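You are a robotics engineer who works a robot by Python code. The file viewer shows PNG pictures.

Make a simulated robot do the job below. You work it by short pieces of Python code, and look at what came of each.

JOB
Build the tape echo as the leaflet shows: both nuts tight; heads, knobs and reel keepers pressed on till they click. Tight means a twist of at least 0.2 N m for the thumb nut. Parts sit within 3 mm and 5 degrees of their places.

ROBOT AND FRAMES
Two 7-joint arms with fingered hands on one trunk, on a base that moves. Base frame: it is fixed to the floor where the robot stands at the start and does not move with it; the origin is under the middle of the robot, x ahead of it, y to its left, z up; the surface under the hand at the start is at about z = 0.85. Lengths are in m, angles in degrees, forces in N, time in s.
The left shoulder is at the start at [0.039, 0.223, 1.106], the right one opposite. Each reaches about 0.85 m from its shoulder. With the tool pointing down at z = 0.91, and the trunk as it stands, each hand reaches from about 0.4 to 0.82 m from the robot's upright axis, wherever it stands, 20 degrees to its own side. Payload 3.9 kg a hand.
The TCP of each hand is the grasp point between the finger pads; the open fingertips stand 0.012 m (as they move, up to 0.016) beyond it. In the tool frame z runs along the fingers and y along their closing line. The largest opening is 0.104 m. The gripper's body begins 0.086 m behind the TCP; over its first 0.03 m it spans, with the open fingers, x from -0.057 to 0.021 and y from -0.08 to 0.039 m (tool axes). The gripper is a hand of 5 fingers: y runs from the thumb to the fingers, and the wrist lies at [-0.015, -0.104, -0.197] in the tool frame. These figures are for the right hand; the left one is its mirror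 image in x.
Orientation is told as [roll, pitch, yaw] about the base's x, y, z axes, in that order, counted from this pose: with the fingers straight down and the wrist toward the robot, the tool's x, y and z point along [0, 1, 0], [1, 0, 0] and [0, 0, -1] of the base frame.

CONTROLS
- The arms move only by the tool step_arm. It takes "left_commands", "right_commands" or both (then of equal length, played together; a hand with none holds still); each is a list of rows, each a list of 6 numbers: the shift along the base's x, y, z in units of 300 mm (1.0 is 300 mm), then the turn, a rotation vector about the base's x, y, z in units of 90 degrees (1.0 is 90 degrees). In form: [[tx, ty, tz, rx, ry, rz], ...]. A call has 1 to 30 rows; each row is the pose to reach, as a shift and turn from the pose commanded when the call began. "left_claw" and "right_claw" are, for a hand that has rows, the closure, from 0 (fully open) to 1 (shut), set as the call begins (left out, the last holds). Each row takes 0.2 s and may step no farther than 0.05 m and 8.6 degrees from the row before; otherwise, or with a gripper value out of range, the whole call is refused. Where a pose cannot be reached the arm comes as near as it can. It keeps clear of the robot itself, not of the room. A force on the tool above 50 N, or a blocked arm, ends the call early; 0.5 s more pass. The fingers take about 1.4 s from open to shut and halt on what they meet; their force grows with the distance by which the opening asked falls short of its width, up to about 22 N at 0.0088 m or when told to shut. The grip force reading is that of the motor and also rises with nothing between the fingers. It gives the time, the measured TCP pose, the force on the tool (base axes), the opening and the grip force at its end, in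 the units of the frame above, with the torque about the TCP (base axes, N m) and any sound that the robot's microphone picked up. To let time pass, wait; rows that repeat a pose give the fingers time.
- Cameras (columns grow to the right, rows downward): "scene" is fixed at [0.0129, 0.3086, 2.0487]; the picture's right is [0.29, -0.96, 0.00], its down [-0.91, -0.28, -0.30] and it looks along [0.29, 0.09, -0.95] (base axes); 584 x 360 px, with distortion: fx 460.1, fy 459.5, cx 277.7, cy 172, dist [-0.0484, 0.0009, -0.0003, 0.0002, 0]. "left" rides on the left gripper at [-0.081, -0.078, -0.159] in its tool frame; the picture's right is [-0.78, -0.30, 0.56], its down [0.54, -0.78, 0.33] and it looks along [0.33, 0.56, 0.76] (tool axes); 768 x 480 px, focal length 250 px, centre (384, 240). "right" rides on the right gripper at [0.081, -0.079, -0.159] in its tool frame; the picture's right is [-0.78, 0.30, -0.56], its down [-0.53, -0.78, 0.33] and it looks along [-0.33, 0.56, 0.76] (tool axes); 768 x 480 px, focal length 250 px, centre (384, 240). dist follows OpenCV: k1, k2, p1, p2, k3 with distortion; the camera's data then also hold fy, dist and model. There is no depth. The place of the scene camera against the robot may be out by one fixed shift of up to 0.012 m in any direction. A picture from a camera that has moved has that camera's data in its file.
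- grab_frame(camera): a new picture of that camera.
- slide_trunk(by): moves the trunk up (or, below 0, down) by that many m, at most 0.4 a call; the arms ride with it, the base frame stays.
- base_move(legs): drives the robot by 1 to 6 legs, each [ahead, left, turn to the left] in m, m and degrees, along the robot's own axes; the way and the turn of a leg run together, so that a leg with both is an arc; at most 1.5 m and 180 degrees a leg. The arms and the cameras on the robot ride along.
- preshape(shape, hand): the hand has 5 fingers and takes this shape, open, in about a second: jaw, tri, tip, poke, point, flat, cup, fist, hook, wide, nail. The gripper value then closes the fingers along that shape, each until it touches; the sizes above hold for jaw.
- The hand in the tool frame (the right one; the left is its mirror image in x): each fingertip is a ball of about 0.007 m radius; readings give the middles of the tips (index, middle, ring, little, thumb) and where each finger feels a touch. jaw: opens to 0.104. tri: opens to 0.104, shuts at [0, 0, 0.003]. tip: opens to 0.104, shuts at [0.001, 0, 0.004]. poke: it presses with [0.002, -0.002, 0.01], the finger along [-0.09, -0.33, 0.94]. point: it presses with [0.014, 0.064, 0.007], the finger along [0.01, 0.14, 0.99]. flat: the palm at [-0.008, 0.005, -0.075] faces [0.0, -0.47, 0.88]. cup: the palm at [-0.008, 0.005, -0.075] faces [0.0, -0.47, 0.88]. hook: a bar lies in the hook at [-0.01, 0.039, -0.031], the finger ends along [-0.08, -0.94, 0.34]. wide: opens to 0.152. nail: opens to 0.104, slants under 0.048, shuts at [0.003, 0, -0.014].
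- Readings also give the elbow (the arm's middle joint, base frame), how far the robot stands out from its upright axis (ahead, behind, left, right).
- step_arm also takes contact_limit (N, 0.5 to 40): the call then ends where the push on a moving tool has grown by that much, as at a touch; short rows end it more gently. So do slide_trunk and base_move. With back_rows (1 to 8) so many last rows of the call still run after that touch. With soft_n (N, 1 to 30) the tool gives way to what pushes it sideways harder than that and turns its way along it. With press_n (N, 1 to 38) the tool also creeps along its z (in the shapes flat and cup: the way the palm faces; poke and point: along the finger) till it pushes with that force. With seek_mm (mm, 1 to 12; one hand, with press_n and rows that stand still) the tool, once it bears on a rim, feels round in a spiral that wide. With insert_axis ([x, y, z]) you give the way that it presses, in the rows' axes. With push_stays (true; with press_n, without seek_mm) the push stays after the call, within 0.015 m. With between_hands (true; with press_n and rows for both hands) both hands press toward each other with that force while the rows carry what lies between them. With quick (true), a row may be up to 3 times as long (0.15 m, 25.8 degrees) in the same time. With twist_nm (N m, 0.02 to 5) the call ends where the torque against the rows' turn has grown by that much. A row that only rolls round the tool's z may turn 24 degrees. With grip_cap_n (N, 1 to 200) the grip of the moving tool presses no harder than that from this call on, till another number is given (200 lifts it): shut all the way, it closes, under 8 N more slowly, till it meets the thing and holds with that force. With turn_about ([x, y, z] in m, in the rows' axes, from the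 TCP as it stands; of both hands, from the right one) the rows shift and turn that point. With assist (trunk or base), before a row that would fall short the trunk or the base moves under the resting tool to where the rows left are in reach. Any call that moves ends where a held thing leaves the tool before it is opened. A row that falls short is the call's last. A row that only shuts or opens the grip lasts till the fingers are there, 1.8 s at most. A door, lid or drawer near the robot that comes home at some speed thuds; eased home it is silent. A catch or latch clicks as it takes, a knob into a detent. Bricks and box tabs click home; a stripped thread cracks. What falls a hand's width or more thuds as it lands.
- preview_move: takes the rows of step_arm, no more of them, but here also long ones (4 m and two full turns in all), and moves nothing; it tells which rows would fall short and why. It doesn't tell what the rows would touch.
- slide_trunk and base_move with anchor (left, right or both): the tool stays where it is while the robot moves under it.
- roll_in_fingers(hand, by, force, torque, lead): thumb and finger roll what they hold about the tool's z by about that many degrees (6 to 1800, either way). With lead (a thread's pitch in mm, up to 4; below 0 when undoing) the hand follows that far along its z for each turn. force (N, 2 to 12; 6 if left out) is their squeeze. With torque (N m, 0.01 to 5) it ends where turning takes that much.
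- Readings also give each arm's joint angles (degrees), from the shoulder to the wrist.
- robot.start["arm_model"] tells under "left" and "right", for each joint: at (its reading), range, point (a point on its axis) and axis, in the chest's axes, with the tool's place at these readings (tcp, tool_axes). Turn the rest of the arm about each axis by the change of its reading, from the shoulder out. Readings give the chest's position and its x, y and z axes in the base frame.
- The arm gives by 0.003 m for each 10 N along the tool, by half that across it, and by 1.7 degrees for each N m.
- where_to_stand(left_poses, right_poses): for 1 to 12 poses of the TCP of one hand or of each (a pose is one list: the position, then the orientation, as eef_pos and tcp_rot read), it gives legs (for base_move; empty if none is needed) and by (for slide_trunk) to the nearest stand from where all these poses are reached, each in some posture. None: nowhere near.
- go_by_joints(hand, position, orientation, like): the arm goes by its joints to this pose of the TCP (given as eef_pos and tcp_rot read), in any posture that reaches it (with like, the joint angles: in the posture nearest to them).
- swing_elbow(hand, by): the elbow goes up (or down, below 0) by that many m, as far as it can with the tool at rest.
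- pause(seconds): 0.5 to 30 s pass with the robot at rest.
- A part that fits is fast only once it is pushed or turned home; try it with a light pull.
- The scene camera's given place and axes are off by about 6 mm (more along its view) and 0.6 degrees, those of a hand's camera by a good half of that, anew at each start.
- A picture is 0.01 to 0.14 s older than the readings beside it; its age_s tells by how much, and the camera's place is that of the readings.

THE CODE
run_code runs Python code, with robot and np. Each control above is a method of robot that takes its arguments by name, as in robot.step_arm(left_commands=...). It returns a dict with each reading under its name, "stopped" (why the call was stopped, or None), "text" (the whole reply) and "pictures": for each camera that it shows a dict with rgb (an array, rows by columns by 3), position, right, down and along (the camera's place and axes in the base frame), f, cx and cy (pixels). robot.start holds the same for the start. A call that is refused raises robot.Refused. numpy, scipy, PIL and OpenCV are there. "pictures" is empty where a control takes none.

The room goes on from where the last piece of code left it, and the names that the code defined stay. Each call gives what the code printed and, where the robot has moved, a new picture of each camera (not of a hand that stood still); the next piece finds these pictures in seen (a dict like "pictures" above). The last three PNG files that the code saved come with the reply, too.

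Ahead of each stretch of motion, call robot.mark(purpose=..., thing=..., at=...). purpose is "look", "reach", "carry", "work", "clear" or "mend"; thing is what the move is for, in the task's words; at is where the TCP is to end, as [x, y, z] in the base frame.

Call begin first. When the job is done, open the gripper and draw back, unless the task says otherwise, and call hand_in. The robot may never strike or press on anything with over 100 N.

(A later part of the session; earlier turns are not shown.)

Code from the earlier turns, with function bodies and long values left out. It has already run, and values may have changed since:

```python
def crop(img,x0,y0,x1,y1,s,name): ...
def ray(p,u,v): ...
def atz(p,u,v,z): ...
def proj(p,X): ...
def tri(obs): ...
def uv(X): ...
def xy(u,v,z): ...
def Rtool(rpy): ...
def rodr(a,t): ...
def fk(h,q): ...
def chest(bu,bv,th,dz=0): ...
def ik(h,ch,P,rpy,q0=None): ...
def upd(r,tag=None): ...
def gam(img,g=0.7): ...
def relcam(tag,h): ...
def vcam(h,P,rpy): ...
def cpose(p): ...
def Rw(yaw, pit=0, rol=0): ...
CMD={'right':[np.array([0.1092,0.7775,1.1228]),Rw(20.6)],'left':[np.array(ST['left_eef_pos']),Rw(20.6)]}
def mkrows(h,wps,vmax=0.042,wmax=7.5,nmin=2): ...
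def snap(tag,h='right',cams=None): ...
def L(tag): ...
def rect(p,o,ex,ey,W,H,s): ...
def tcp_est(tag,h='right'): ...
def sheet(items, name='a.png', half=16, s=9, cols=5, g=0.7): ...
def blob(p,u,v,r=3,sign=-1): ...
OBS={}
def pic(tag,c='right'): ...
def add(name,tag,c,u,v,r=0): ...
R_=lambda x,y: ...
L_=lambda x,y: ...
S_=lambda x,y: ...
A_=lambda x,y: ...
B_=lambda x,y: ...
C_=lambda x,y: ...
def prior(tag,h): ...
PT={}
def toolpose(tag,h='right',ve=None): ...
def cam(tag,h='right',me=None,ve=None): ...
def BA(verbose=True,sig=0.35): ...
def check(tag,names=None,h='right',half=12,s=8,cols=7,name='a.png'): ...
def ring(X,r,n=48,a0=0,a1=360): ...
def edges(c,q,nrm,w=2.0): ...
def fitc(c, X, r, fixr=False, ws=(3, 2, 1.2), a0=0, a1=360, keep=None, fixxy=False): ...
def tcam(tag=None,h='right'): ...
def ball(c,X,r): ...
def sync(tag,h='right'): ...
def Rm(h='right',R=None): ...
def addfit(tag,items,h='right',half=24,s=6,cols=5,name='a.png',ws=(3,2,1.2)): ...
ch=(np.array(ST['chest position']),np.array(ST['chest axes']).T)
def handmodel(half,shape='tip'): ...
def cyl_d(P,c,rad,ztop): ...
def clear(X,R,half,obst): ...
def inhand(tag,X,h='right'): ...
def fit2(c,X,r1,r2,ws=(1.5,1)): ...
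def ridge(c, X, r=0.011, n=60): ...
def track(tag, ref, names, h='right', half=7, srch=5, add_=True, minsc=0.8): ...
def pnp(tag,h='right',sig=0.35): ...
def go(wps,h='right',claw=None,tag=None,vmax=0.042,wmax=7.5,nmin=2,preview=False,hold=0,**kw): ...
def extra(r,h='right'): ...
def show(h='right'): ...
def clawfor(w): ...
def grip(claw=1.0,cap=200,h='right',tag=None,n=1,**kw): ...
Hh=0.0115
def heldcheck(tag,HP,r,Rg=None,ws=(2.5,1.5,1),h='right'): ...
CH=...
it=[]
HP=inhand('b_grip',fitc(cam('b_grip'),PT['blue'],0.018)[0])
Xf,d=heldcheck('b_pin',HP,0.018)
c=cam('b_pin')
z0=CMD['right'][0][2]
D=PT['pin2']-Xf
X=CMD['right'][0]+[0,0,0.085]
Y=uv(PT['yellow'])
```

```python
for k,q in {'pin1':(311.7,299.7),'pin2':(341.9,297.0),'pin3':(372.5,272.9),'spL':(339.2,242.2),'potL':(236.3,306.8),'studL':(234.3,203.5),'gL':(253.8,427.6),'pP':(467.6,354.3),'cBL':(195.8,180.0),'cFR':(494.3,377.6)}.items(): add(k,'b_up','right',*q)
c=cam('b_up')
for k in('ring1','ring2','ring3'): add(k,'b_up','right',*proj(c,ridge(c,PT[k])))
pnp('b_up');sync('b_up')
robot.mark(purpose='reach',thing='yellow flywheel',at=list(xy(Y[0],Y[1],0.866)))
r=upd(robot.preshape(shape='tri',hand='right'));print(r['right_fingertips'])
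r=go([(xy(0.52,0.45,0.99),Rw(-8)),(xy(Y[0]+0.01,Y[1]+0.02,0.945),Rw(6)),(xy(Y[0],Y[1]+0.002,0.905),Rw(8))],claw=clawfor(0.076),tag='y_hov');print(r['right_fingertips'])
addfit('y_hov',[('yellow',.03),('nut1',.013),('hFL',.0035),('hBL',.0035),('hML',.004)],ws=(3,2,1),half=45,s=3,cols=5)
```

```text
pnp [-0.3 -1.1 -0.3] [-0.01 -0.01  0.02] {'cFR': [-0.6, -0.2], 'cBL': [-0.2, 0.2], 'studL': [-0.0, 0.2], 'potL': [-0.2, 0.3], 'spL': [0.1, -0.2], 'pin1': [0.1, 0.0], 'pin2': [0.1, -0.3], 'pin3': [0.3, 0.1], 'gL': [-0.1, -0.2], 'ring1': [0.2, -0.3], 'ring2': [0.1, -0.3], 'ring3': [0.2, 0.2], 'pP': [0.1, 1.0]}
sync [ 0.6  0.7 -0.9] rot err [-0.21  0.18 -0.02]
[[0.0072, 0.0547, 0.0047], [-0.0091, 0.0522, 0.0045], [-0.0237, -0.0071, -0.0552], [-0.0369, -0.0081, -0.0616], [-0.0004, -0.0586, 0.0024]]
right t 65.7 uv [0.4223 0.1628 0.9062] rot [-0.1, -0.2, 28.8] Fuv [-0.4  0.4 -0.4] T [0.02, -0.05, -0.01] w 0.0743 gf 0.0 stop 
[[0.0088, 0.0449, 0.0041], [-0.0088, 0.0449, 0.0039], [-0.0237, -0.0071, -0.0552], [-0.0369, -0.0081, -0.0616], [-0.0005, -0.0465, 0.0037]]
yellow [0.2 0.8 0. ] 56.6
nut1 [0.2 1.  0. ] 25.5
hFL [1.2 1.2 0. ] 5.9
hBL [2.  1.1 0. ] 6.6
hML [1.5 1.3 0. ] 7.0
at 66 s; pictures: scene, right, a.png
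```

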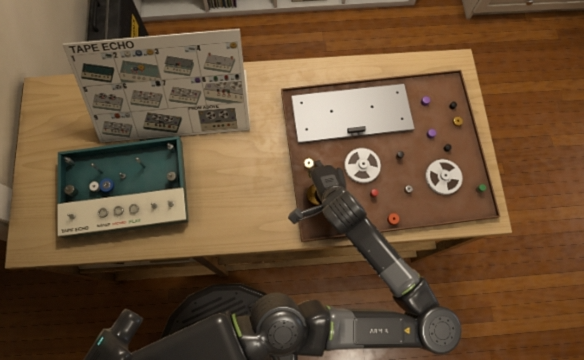

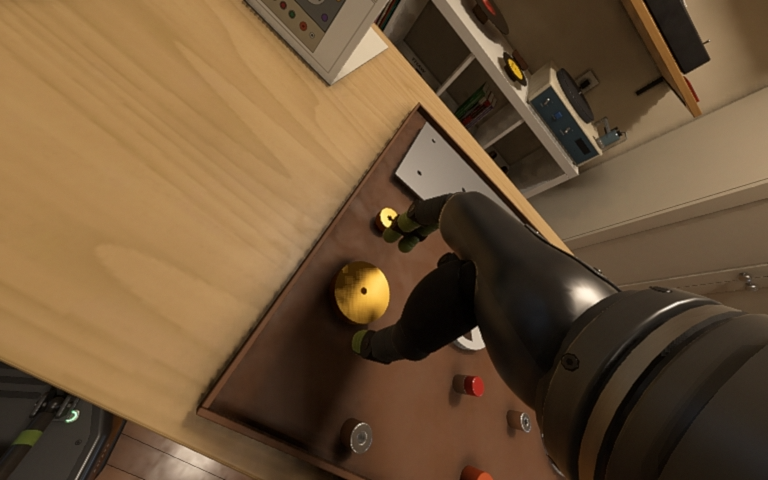

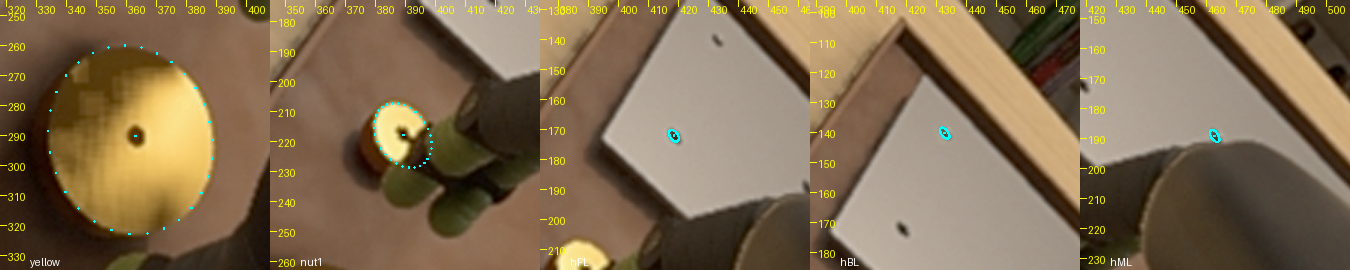

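```python
add('yellow','y_hov','right',363.3,290.5,4)
addfit('y_hov',[('guide1',.009),('red',.0088),('guide2',.009)],ws=(3,2,1),half=30,s=5,cols=5)
BA(False)
for k in ('yellow','nut1','guide1','hFL','pin3'): print(k,uv(PT[k]))
c=cam('y_hov');X,rr,_=fitc(c,PT['yellow'],.028);print(uv(X),rr)
sheet([(str(z),c,360,291,[proj(c,ring(np.r_[X[:2],z],rr,60))]) for z in(0.854,X[2])],'b.png',half=42,s=8,g=0.5)
```

```text
guide1 [ 0.1 -1.6  0. ] 18.6
red [ 0.1 -0.4  0. ] 17.5
guide2 [-0.2  1.5  0. ] 17.4
right [ 2.5 -3.8 -1.3] [ 0.41  0.23 -0.09] sd [0.4 0.4 1. ]
left [-0.5 -1.1 -3. ] [-0.08  0.22  0.15] sd [0.9 0.9 1.1]
scene [-0.1  4.2 -1.4] [-0.17  0.4  -0.1 ] sd [3.4 3.2 1.7]
('w_up', 'right') rms 0.35 [('gL', array([-1.1, -0.1]))] [-0.1 -0.4 -0.4]
yellow [0.4239 0.1602 0.8668]
nut1 [0.5103 0.1744 0.8678]
guide1 [0.3302 0.1081 0.8705]
hFL [0.6098 0.1715 0.8647]
pin3 [0.5096 0.677  0.8895]
[0.424  0.1601 0.8668] 0.028210014743061545
at 66 s; pictures: a.png, b.png
```

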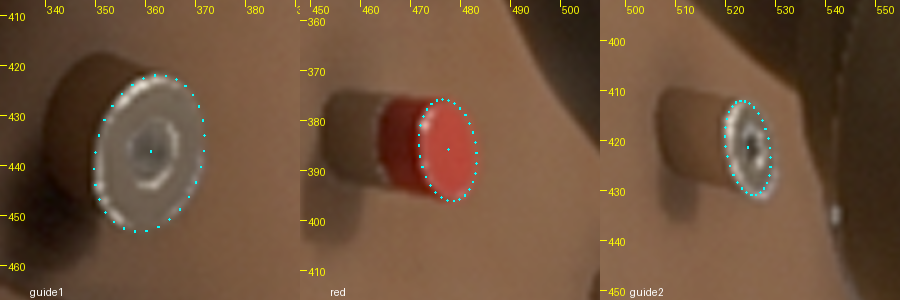

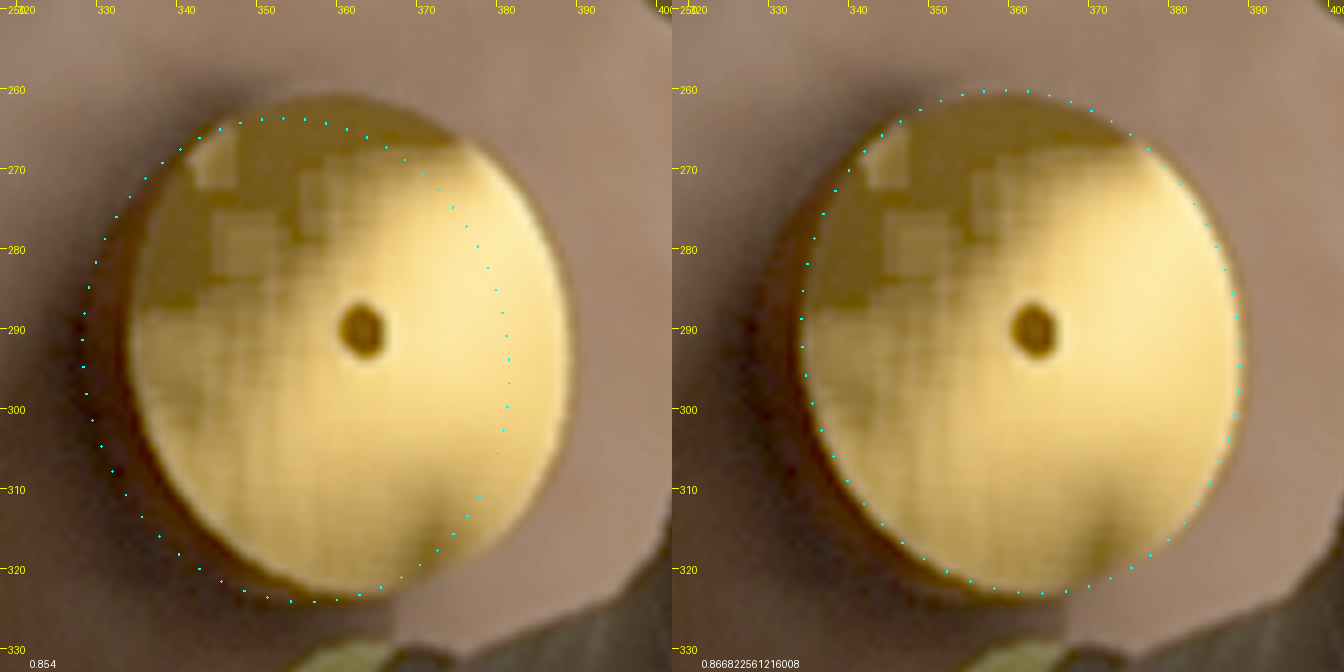

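```python
sync('y_hov')
X=np.r_[X[:2],0.8660]
r=go([(X+[0,0,0.012],None),(X,None)],vmax=0.012,contact_limit=5)
r=grip(1.0,15,tag='y_grip')
addfit('y_grip',[('guide1',.009),('hFL',.0035),('hBL',.0035),('nut1',.013)],ws=(3,2,1),half=30,s=5,cols=5);pnp('y_grip')
c=cam('y_grip');Xf,rf,_=fitc(c,PT['yellow'],0.028);HP=inhand('y_grip',Xf);print(uv(Xf),rf,HP)
sync('y_grip');Hh=0.012
R=Rw(25);X=PT['pin3']+[0,0,Hh+0.008]-Rm(R=R)@HP
robot.mark(purpose='carry',thing='yellow flywheel to the right wheel pin',at=list(np.r_[X[:2],0.882]))
r=go([(CMD['right'][0]+[0,0,0.02],None)],vmax=0.01,tag='y_lift')
Xf,d=heldcheck('y_lift',HP,0.028);c=cam('y_lift')
sheet([('y',c,385,283,[proj(c,ring(Xf,rf,60)),proj(c,Xf),proj(c,ring(Xf-[0,0,.012],rf,60))])],'b.png',half=55,s=7,g=0.5)
```

```text
sync [-1.6 -0.8  0.4] rot err [ 0.02 -0.1  -0.18]
right t 68.0 uv [0.4249 0.1606 0.8674] rot [-0.1, 0.0, 28.9] Fuv [ 0.1 -0.1 -0.1] T [-0.01, 0.03, -0.04] w 0.0743 gf 0.1 stop 
right t 70.1 uv [0.4248 0.1601 0.867 ] rot [0.0, 0.0, 28.9] Fuv [-0.3  0.7  0. ] T [-0.01, 0.01, -0.04] w 0.0451 gf 14.9 stop 
   right_mean force: [-0.22, -0.05, 0.39]
   right_touch: [[0.0079, 0.0247, 0.0046], [-0.008, 0.0247, 0.0033], -, -, [-0.0006, -0.0279, 0.0028]]
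  tips [0.0089, 0.0299, 0.0044] [0.0004, -0.0318, 0.0031]
guide1 [ 0.1 -1.2  0. ] 17.4
hFL [ 1.7 -1.   0. ] 6.3
hBL [ 2.  -0.8  0. ] 6.7
nut1 [ 0.8 -0.9  0. ] 25.4
pnp [-0.1  0.6 -0.7] [-0.    0.01 -0.  ] {'hBL': [-0.0, 0.1], 'hFL': [-0.1, 0.0], 'nut1': [0.0, -0.1], 'guide1': [-0.1, -0.0]}
[0.4244 0.1597 0.8668] 0.028163391149017326 [-0.0014 -0.0007 -0.0009]
sync [ 0.9  1.1 -0.1] rot err [-0.01  0.07 -0.17]
right t 71.6 uv [0.4258 0.1613 0.8864] rot [0.0, -0.1, 29.0] Fuv [ 0.  -0.5 -3. ] T [-0.02, -0.02, 0.0] w 0.045 gf 15.5 stop 
   right_touch: [[0.0075, 0.0257, 0.0042], [-0.0082, 0.0233, 0.0047], -, -, [-0.001, -0.0268, 0.0035]]
held: shift [-0.1 -0.2 -0. ] d 56.3
at 72 s; pictures: scene, right, a.png, b.png
```

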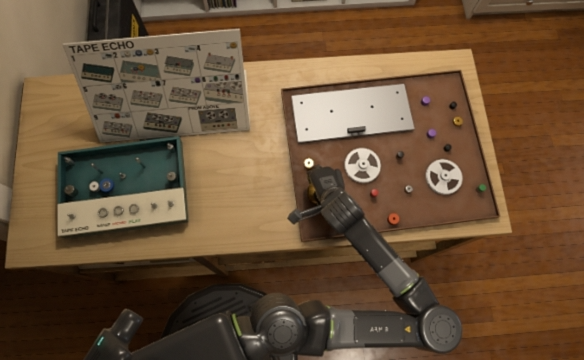

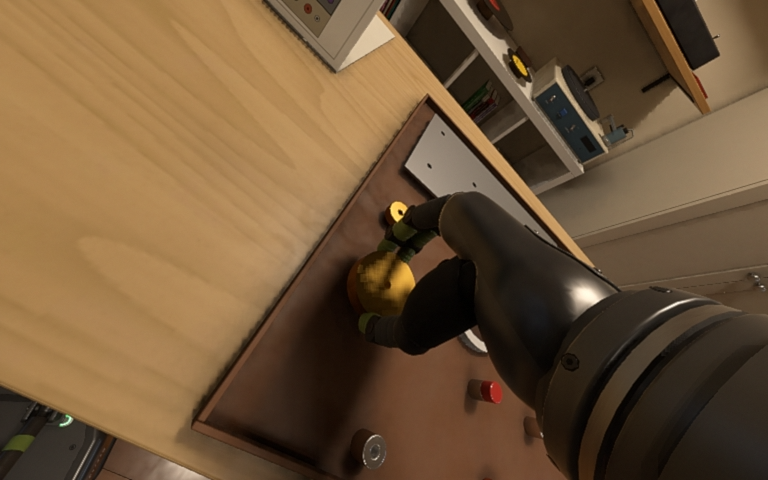

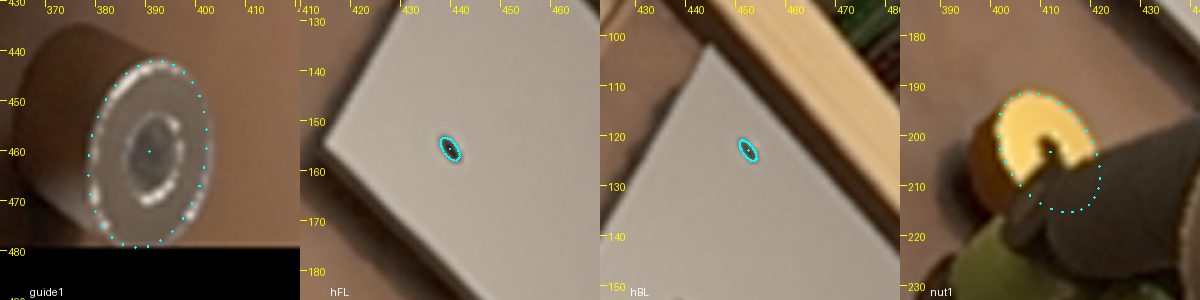

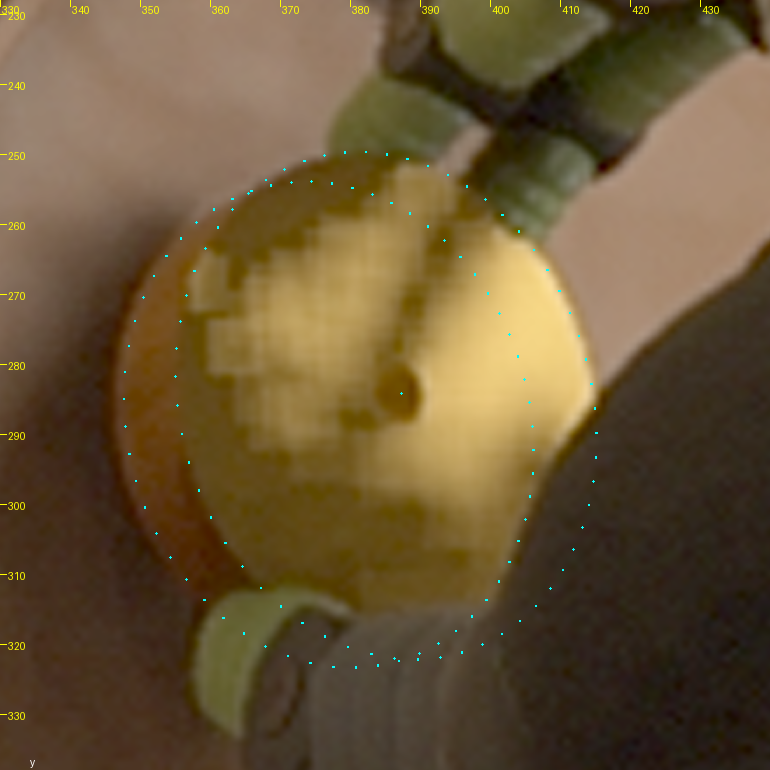

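```python
Hh=0.0135;X=PT['pin3']+[0,0,Hh+0.007]-Rm(R=R)@HP
w=[(CMD['right'][0]+xy(0.005,0,0.05),None),(xy(0.51,0.42,0.99),Rw(16)),(X+xy(0,-0.015,0.075),R),(X+[0,0,0.04],R),(X,R)]
r=go(w,tag='y_pin')
print(check('y_pin',CH,half=12,s=7,cols=8))
```

```text
right t 76.4 uv [0.5097 0.6796 0.9072] rot [-0.2, 0.3, 45.9] Fuv [ 0.3  0.1 -1.4] T [-0.02, 0.0, 0.01] w 0.0446 gf 14.5 stop 
   right_touch: [[0.007, 0.025, 0.0043], [-0.0082, 0.0251, 0.0028], -, -, [-0.0009, -0.027, 0.0025]]
{'pin1': array([296.8, 237.2]), 'pin2': array([323.7, 269.1]), 'pin3': array([374.7, 289.5]), 'spL': array([372. , 201.2]), 'spR': array([463.4, 319.7]), 'potL': array([239.3, 152.3]), 'potR': array([477.2, 440.8]), 'studL': array([326.9, 117.4]), 'studR': array([508.8, 355.5]), 'gL': array([ 91.2, 209.4]), 'ring1': array([218.8, 347.7]), 'ring2': array([269.3, 401.9]), 'ring3': array([316.6, 452.7]), 'cPL': array([147.2, 145.3]), 'cBL': array([321.6, 101.4])}
at 76 s; pictures: scene, right, a.png
```

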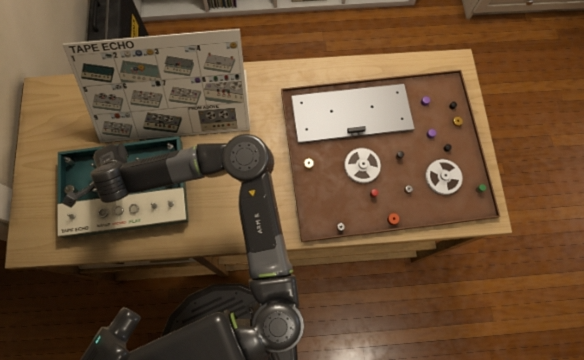

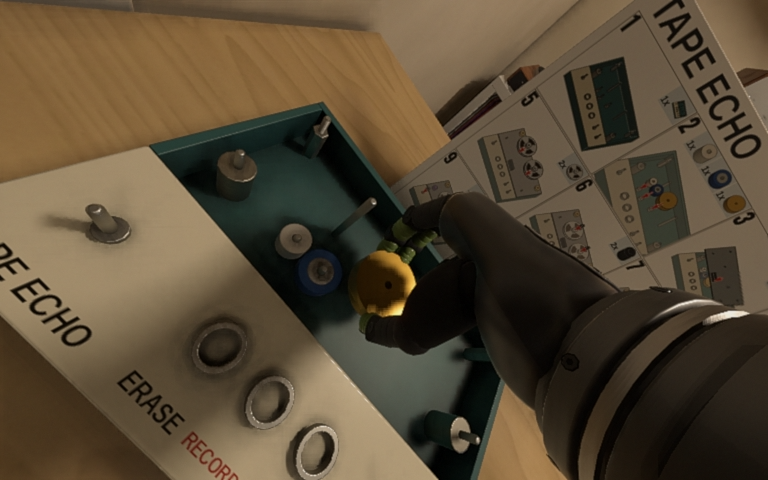

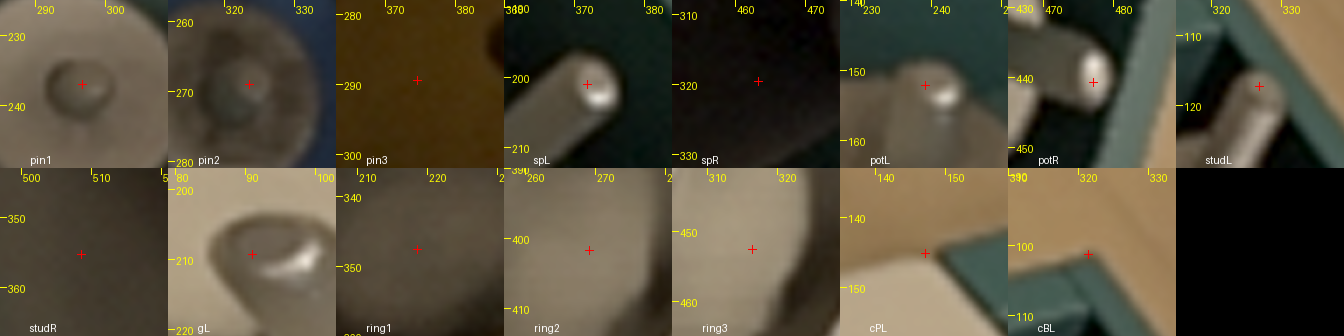

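```python
for k,q in {'pin1':(297.9,237.1),'pin2':(324.4,268.9),'spL':(373.0,200.8),'potL':(240.6,151.9),'potR':(477.6,439.8),'studL':(327.6,117.6),'gL':(94,208.3),'cBL':(322.4,101.5)}.items(): add(k,'y_pin','right',*q)
c=cam('y_pin')
for k in('ring1','ring2','ring3'): add(k,'y_pin','right',*proj(c,ridge(c,PT[k])))
for k in('cPL',): OBS[k]={a:b for a,b in OBS[k].items()}
BA(False)
HP=inhand('y_grip',fitc(cam('y_grip'),PT['yellow'],0.028)[0])
Xf,d=heldcheck('y_pin',HP,0.028);c=cam('y_pin');Xh,_,_=fitc(c,Xf,0.003,ws=(1.5,1));print(uv(Xf),uv(Xh),'delta',uv(PT['pin3']-Xh)*1000)
sync('y_pin');z0=CMD['right'][0][2]
D=PT['pin3']-(Xh+Xf)/2;X=CMD['right'][0]+[D[0],D[1],0]
if np.hypot(*D[:2])<0.004 and np.linalg.norm(Xh-Xf)<0.001:
    r=go([(X-[0,0,0.003],None),(X-[0,0,0.028],None)],vmax=0.003,contact_limit=6,tag='y_down')
    print('sunk',z0-prior('y_down','right')[0][2])
    crop(gam(pic('y_down')['rgb'],0.55),290,215,440,355,6,'a.png')
```

```text
right [ 2.6 -3.8 -0.9] [ 0.4   0.23 -0.1 ] sd [0.4 0.4 0.9]
left [-0.6 -0.9 -2.7] [-0.08  0.23  0.14] sd [0.8 0.9 1.1]
scene [ 0.1  3.8 -1.7] [-0.15  0.4  -0.1 ] sd [3.4 3.1 1.6]
('w_up', 'right') rms 0.33 [('gL', array([-1. , -0.2]))] [ 0.  -0.4 -0.3]
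held: shift [-0.9  0.1  0. ] d 56.4
[0.5099 0.6773 0.9082] [0.5097 0.6774 0.9082] delta [  0.1727  -0.333  -19.1216]
sync [-0.1  0.8 -1.5] rot err [-0.24  0.11 -0.09]
right t 79.1 uv [0.5096 0.6776 0.8819] rot [-0.2, 0.3, 45.9] Fuv [-0.3  1.2 -2.1] T [0.02, 0.06, -0.01] w 0.0446 gf 15.0 stop 
   right_touch: [[0.0069, 0.0254, 0.0029], [-0.0077, 0.0242, 0.0025], -, -, [0.0002, -0.0271, 0.0028]]
sunk 0.02524847383366735
at 79 s; pictures: scene, right, a.png
```

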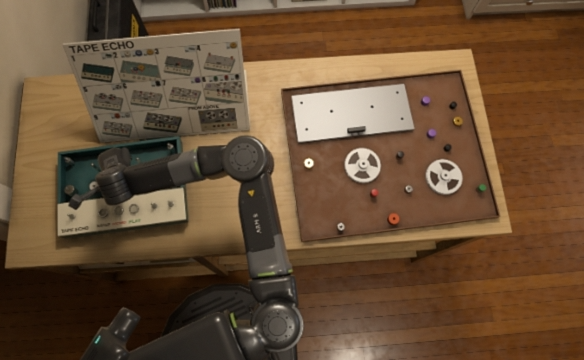

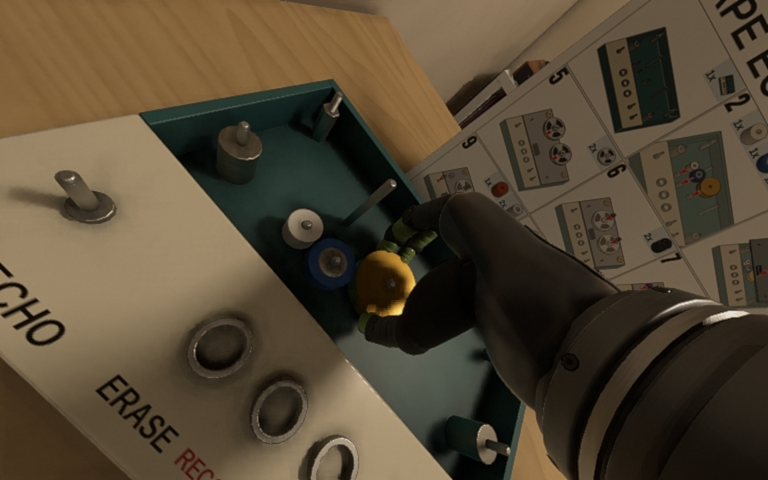

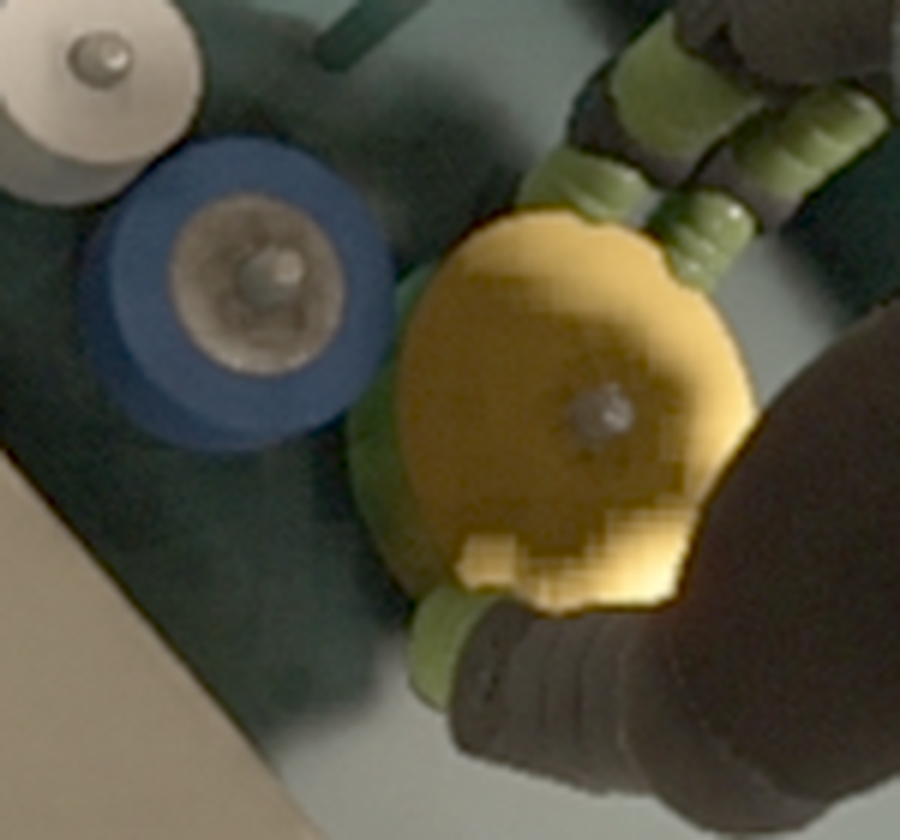

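```python
r=go([(CMD['right'][0]-[0,0,0.004],None)],vmax=0.002,contact_limit=4)
X=CMD['right'][0]+[0,0,0.085]
robot.mark(purpose='clear',thing='yellow flywheel',at=list(X))
r=go([(X,None)],claw=clawfor(0.063),hold=2,vmax=0.03,tag='y_up')
print(check('y_up',CH,half=12,s=7,cols=8))
crop(gam(pic('y_up')['rgb'],0.55),250,200,430,350,6,'b.png')
```

```text
!! off by [-0.1 -1.5  6.2]
right t 80.5 uv [0.5095 0.6777 0.8819] rot [-0.2, 0.3, 45.9] Fuv [-1.6  0.8 -0.8] T [0.0, -0.01, -0.02] w 0.0442 gf 15.3 stop stopped in row 4 (right hand): the force on the tool changed by as much as was asked; the 
   right_touch: [[0.0076, 0.0249, 0.0048], [-0.0082, 0.0256, 0.004], -, -, [-0.0008, -0.0271, 0.0024]]
right t 83.7 uv [0.51   0.6779 0.9656] rot [-0.2, 0.3, 45.9] Fuv [-0.3  0.3  0.4] T [0.0, -0.01, 0.01] w 0.0623 gf 0.1 stop 
{'pin1': array([278.5, 257.1]), 'pin2': array([300.6, 282.8]), 'pin3': array([344.5, 298.5]), 'spL': array([338.9, 228.3]), 'spR': array([415.3, 323.8]), 'potL': array([231.1, 192.6]), 'potR': array([425.6, 422.2]), 'studL': array([305.3, 156. ]), 'studR': array([461.3, 353.3]), 'gL': array([123.4, 248.1]), 'ring1': array([214.4, 346.2]), 'ring2': array([252.6, 387.2]), 'ring3': array([289.1, 426.2]), 'cPL': array([159.3, 189.9]), 'cBL': array([302.9, 138.6])}
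at 84 s; pictures: scene, right, a.png, b.png
```

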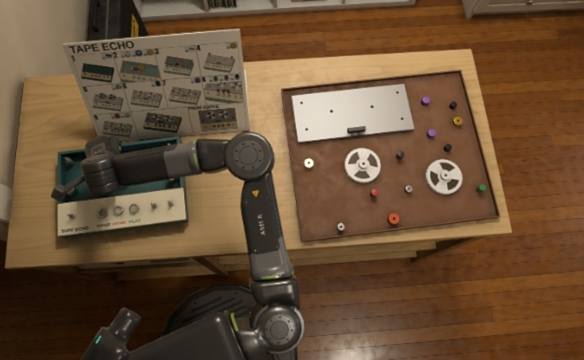

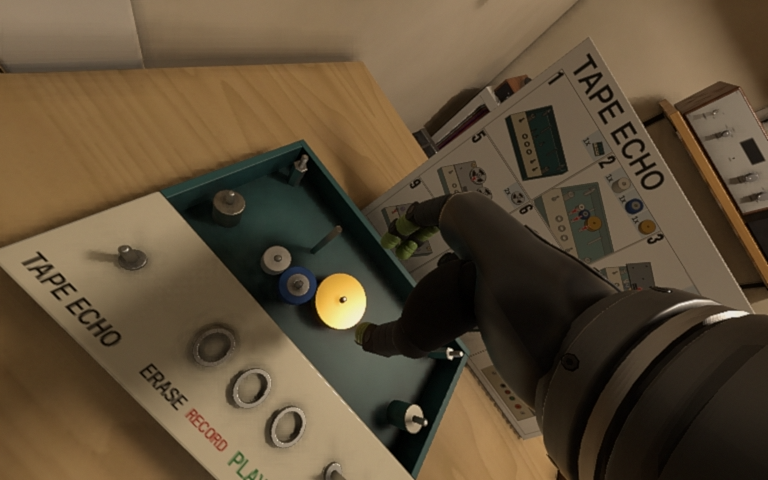

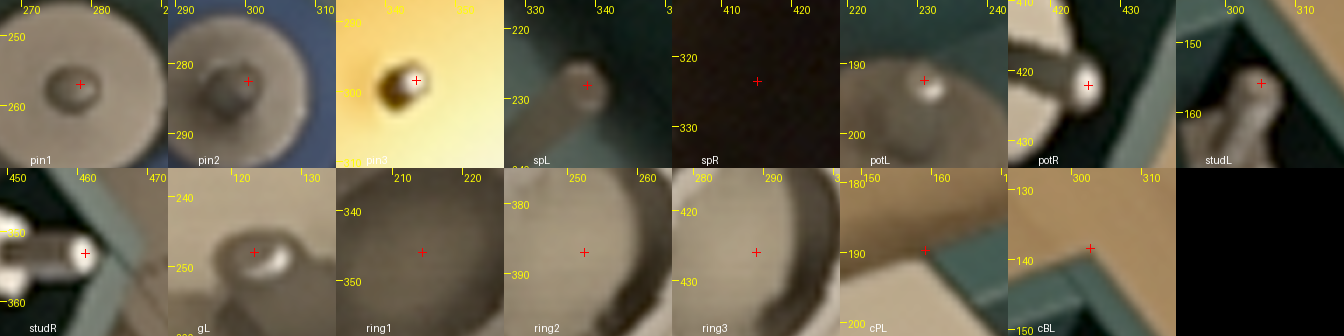

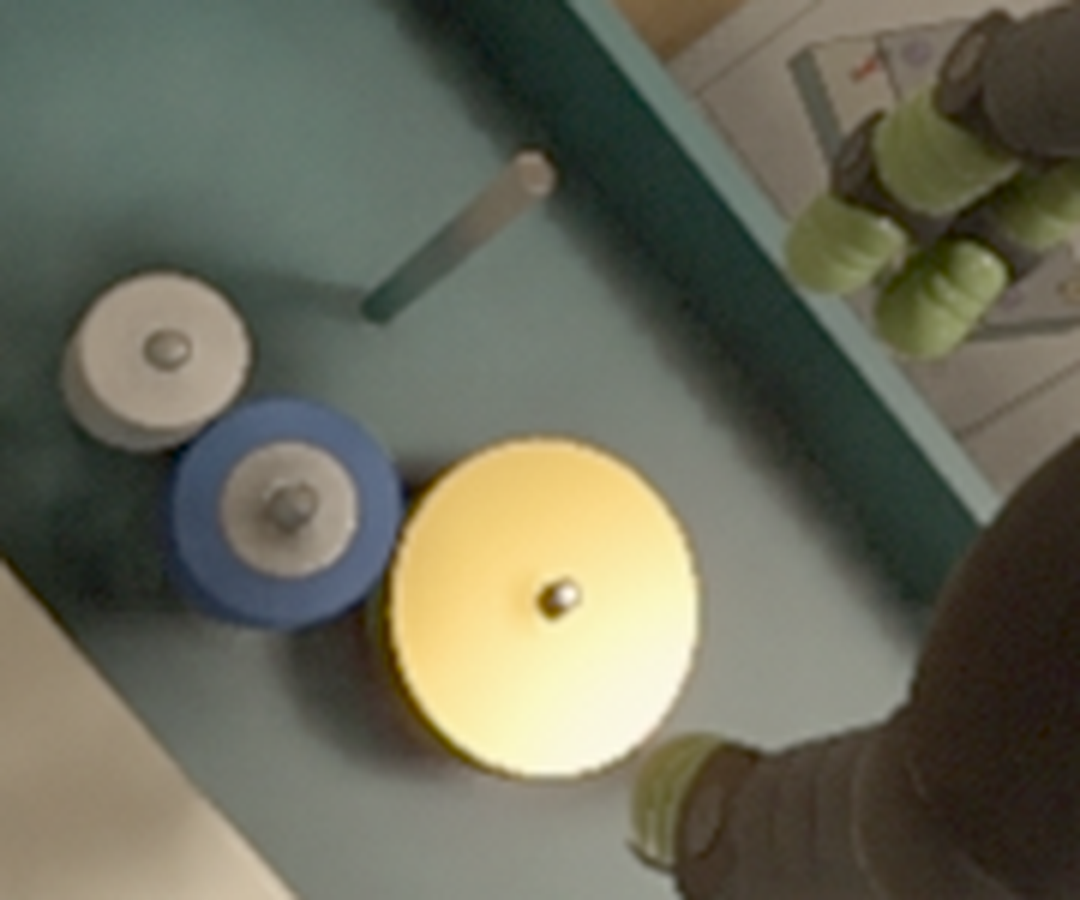

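```python
for k,q in {'pin1':(278.4,257.6),'pin2':(299.7,283.3),'pin3':(344.2,298.6),'spL':(338.2,228.5),'potL':(231.0,193.0),'potR':(425.4,421.8),'studL':(304.7,156.7),'studR':(460.9,353.2),'gL':(124.3,248.0),'cBL':(302.0,139.6)}.items(): add(k,'y_up','right',*q)
c=cam('y_up')
for k in('ring1','ring2','ring3'): add(k,'y_up','right',*proj(c,ridge(c,PT[k])))
BA(False)
def axis_z(c,X,pin):
    o=c['position'];d=X-o;t=((pin-o)[:2]@d[:2])/(d[:2]@d[:2]);Y=o+t*d;return Y[2],np.linalg.norm((Y-pin)[:2])
for tag in('y_up','y_down','b_up'):
  c=cam(tag)
  for k,pn,r0,z in(('white','pin1',.012,.8845),('blue','pin2',.018,.881),('yellow','pin3',.028,.8825)):
    if tag!='y_up' and k=='yellow': continue
    X,rr,_=fitc(c,np.r_[PT[pn][:2],z],r0,ws=(2,1.2));print(tag,k,np.round(axis_z(c,X,PT[pn]),4),round(rr*2000,1))
crop(gam(pic('w_grip2')['rgb'],0.5),40,0,280,140,5,'a.png')
crop(gam(pic('w_grip')['rgb'],0.5),50,90,250,190,6,'b.png')
crop(gam(pic('w_hov')['rgb'],0.5),90,150,230,230,8,'c.png')
```

```text
right [ 2.7 -3.8 -0.9] [ 0.38  0.23 -0.09] sd [0.4 0.4 0.9]
left [-0.5 -1.  -2.7] [-0.08  0.23  0.14] sd [0.8 0.9 1.1]
scene [-0.1  4.  -1.7] [-0.16  0.39 -0.1 ] sd [3.4 3.2 1.6]
('w_hov', 'right') rms 0.33 [('red', array([0.8, 0.4]))] [ 0.1 -0.5  0.2]
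('w_up', 'right') rms 0.31 [('gL', array([-0.9, -0.2]))] [ 0.  -0.4 -0.4]
y_up white [0.8866 0.0005] 24.4
y_up blue [0.8828 0.0002] 35.8
y_up yellow [0.8831 0.0002] 56.7
y_down white [0.8852 0.0002] 24.3
y_down blue [0.8816 0.0001] 35.8
b_up white [0.8829 0.0003] 24.2
b_up blue [0.8799 0.0006] 35.9
at 84 s; pictures: a.png, b.png, c.png
```

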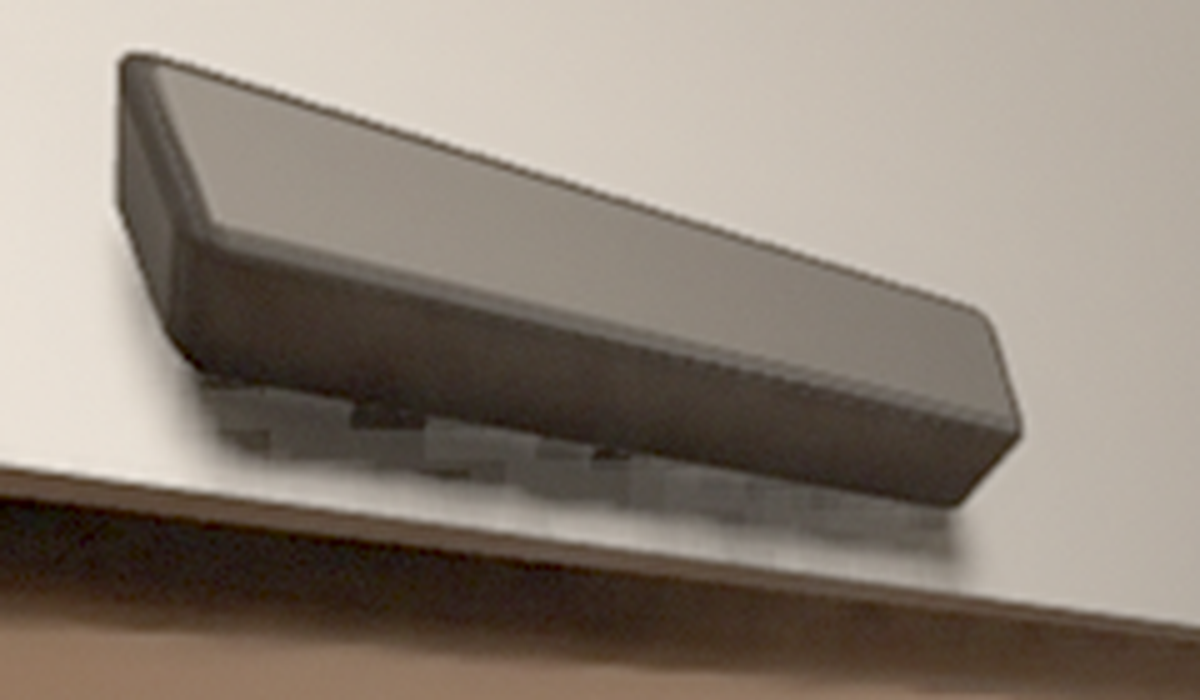

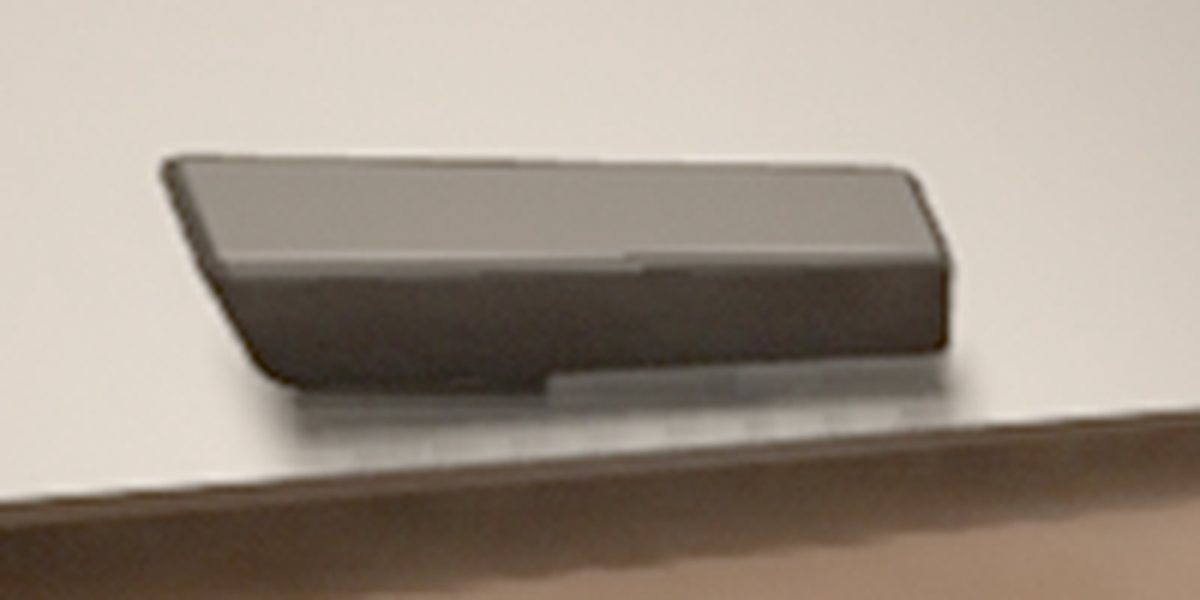

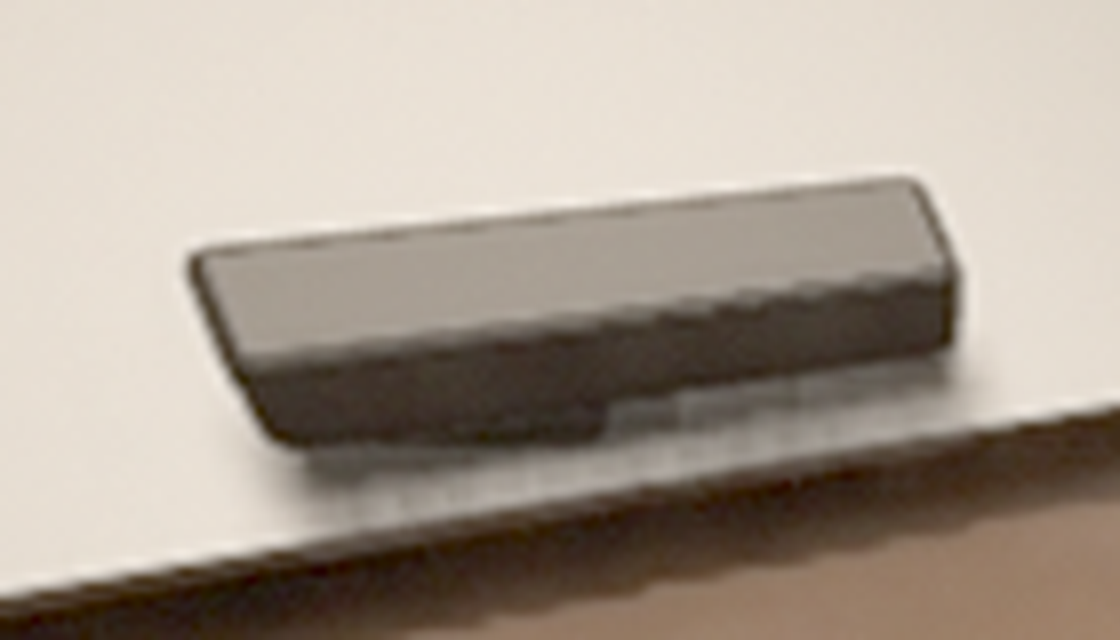

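```python
a_=lambda x,y:(40+x/5-.5,y/5-.5);b_=lambda x,y:(50+x/6-.5,90+y/6-.5);c_=lambda x,y:(90+x/8-.5,150+y/8-.5)
H={'tBL':((140,52),(166,157),(192,250)),'tFL':((207,238),(222,270),(243,368)),'tBR':((984,310),(912,168),(918,178)),'tFR':((1020,432),(949,258),(957,272)),'bFL':((195,372),(280,392),(280,447)),'bFR':((955,508),(948,350),(953,345))}
HD={}
for k,(a,b,c) in H.items():
    X,e=tri([(cam('w_grip2'),*a_(*a)),(cam('w_grip'),*b_(*b)),(cam('w_hov'),*c_(*c))]);HD[k]=X;print(k,uv(X),e*1000)
zp=PT['hFL'][2]
PC={'BL':atz(cam('y_grip'),446.2,102,zp),'FL':atz(cam('y_grip'),415,155,zp),'FR':atz(cam('w_grip'),375,148.5,zp),'BR':atz(cam('w_grip'),317.5,26.5,zp)}
for k in PC: print(k,uv(PC[k]))
HN=['hBL','hFL','hML','hMR','hFR','hBR'];PN=['studL','potL','spL','spR','potR','studR']
for a,b in zip(HN,PN): print(a,uv(PT[a]),b,uv(PT[b]))
def rigid2(A,B):
    a=A[:,:2]-A[:,:2].mean(0);b=B[:,:2]-B[:,:2].mean(0);t=np.arctan2((a[:,0]*b[:,1]-a[:,1]*b[:,0]).sum(),(a*b).sum())
    Rz=np.array([[np.cos(t),-np.sin(t)],[np.sin(t),np.cos(t)]]);return np.degrees(t),B[:,:2].mean(0)-Rz@A[:,:2].mean(0),(a@Rz.T-b)*1000,Rz
t,d,res,Rz=rigid2(np.array([PT[k] for k in HN]),np.array([PT[k] for k in PN]));print(t,res)
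e=uv(PT['hFR']-PT['hFL']);print('plate yaw',np.degrees(np.arctan2(e[1],e[0]))+90);e=uv(PT['potR']-PT['potL']);print('chassis yaw',np.degrees(np.arctan2(e[1],e[0]))+90)
crop(gam(pic('b_grip')['rgb'],0.45),0,0,130,60,9,'a.png');crop(gam(pic('b_hov')['rgb'],0.45),0,20,150,120,8,'b.png');crop(gam(pic('w_grip2')['rgb'],0.45),200,20,440,180,5,'c.png')
```

```text
tBL [0.5983 0.0597 0.881 ] [0.1674 0.0323 0.1559]
tFL [0.5886 0.059  0.8803] [0.2331 0.3597 0.1426]
tBR [0.6015 0.0115 0.8798] [0.097  0.2502 0.1623]
tFR [0.5912 0.0113 0.8801] [0.2873 0.2195 0.1378]
bFL [0.5885 0.0593 0.8654] [0.3076 0.1733 0.4767]
bFR [0.5909 0.0114 0.8661] [0.3541 0.2081 0.3062]
BL [0.7206 0.203  0.8646]
FL [0.5739 0.1979 0.8646]
FR [ 0.5887 -0.1268  0.8646]
BR [ 0.7325 -0.1242  0.8646]
hBL [0.6919 0.1782 0.8646] studL [0.5564 0.8184 0.912 ]
hFL [0.61   0.1715 0.8646] potL [0.4751 0.81   0.9097]
hML [0.6598 0.0961 0.8645] spL [0.526  0.7366 0.9313]
hMR [ 0.665  -0.0195  0.8646] spR [0.5334 0.6206 0.9312]
hFR [ 0.6223 -0.0987  0.8646] potR [0.4924 0.5409 0.9097]
hBR [ 0.7048 -0.098   0.8646] studR [0.5745 0.5435 0.9121]
1.1002687889548501 [[-0.0098  0.4722]
 [-0.4931  0.4045]
 [ 0.1824 -0.3772]
 [ 0.0199  0.1236]
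 [-0.1046 -0.2939]
 [ 0.4053 -0.3292]]
plate yaw 2.6024058644650125
chassis yaw 3.6896846313664753
at 84 s; pictures: a.png, b.png, c.png
```

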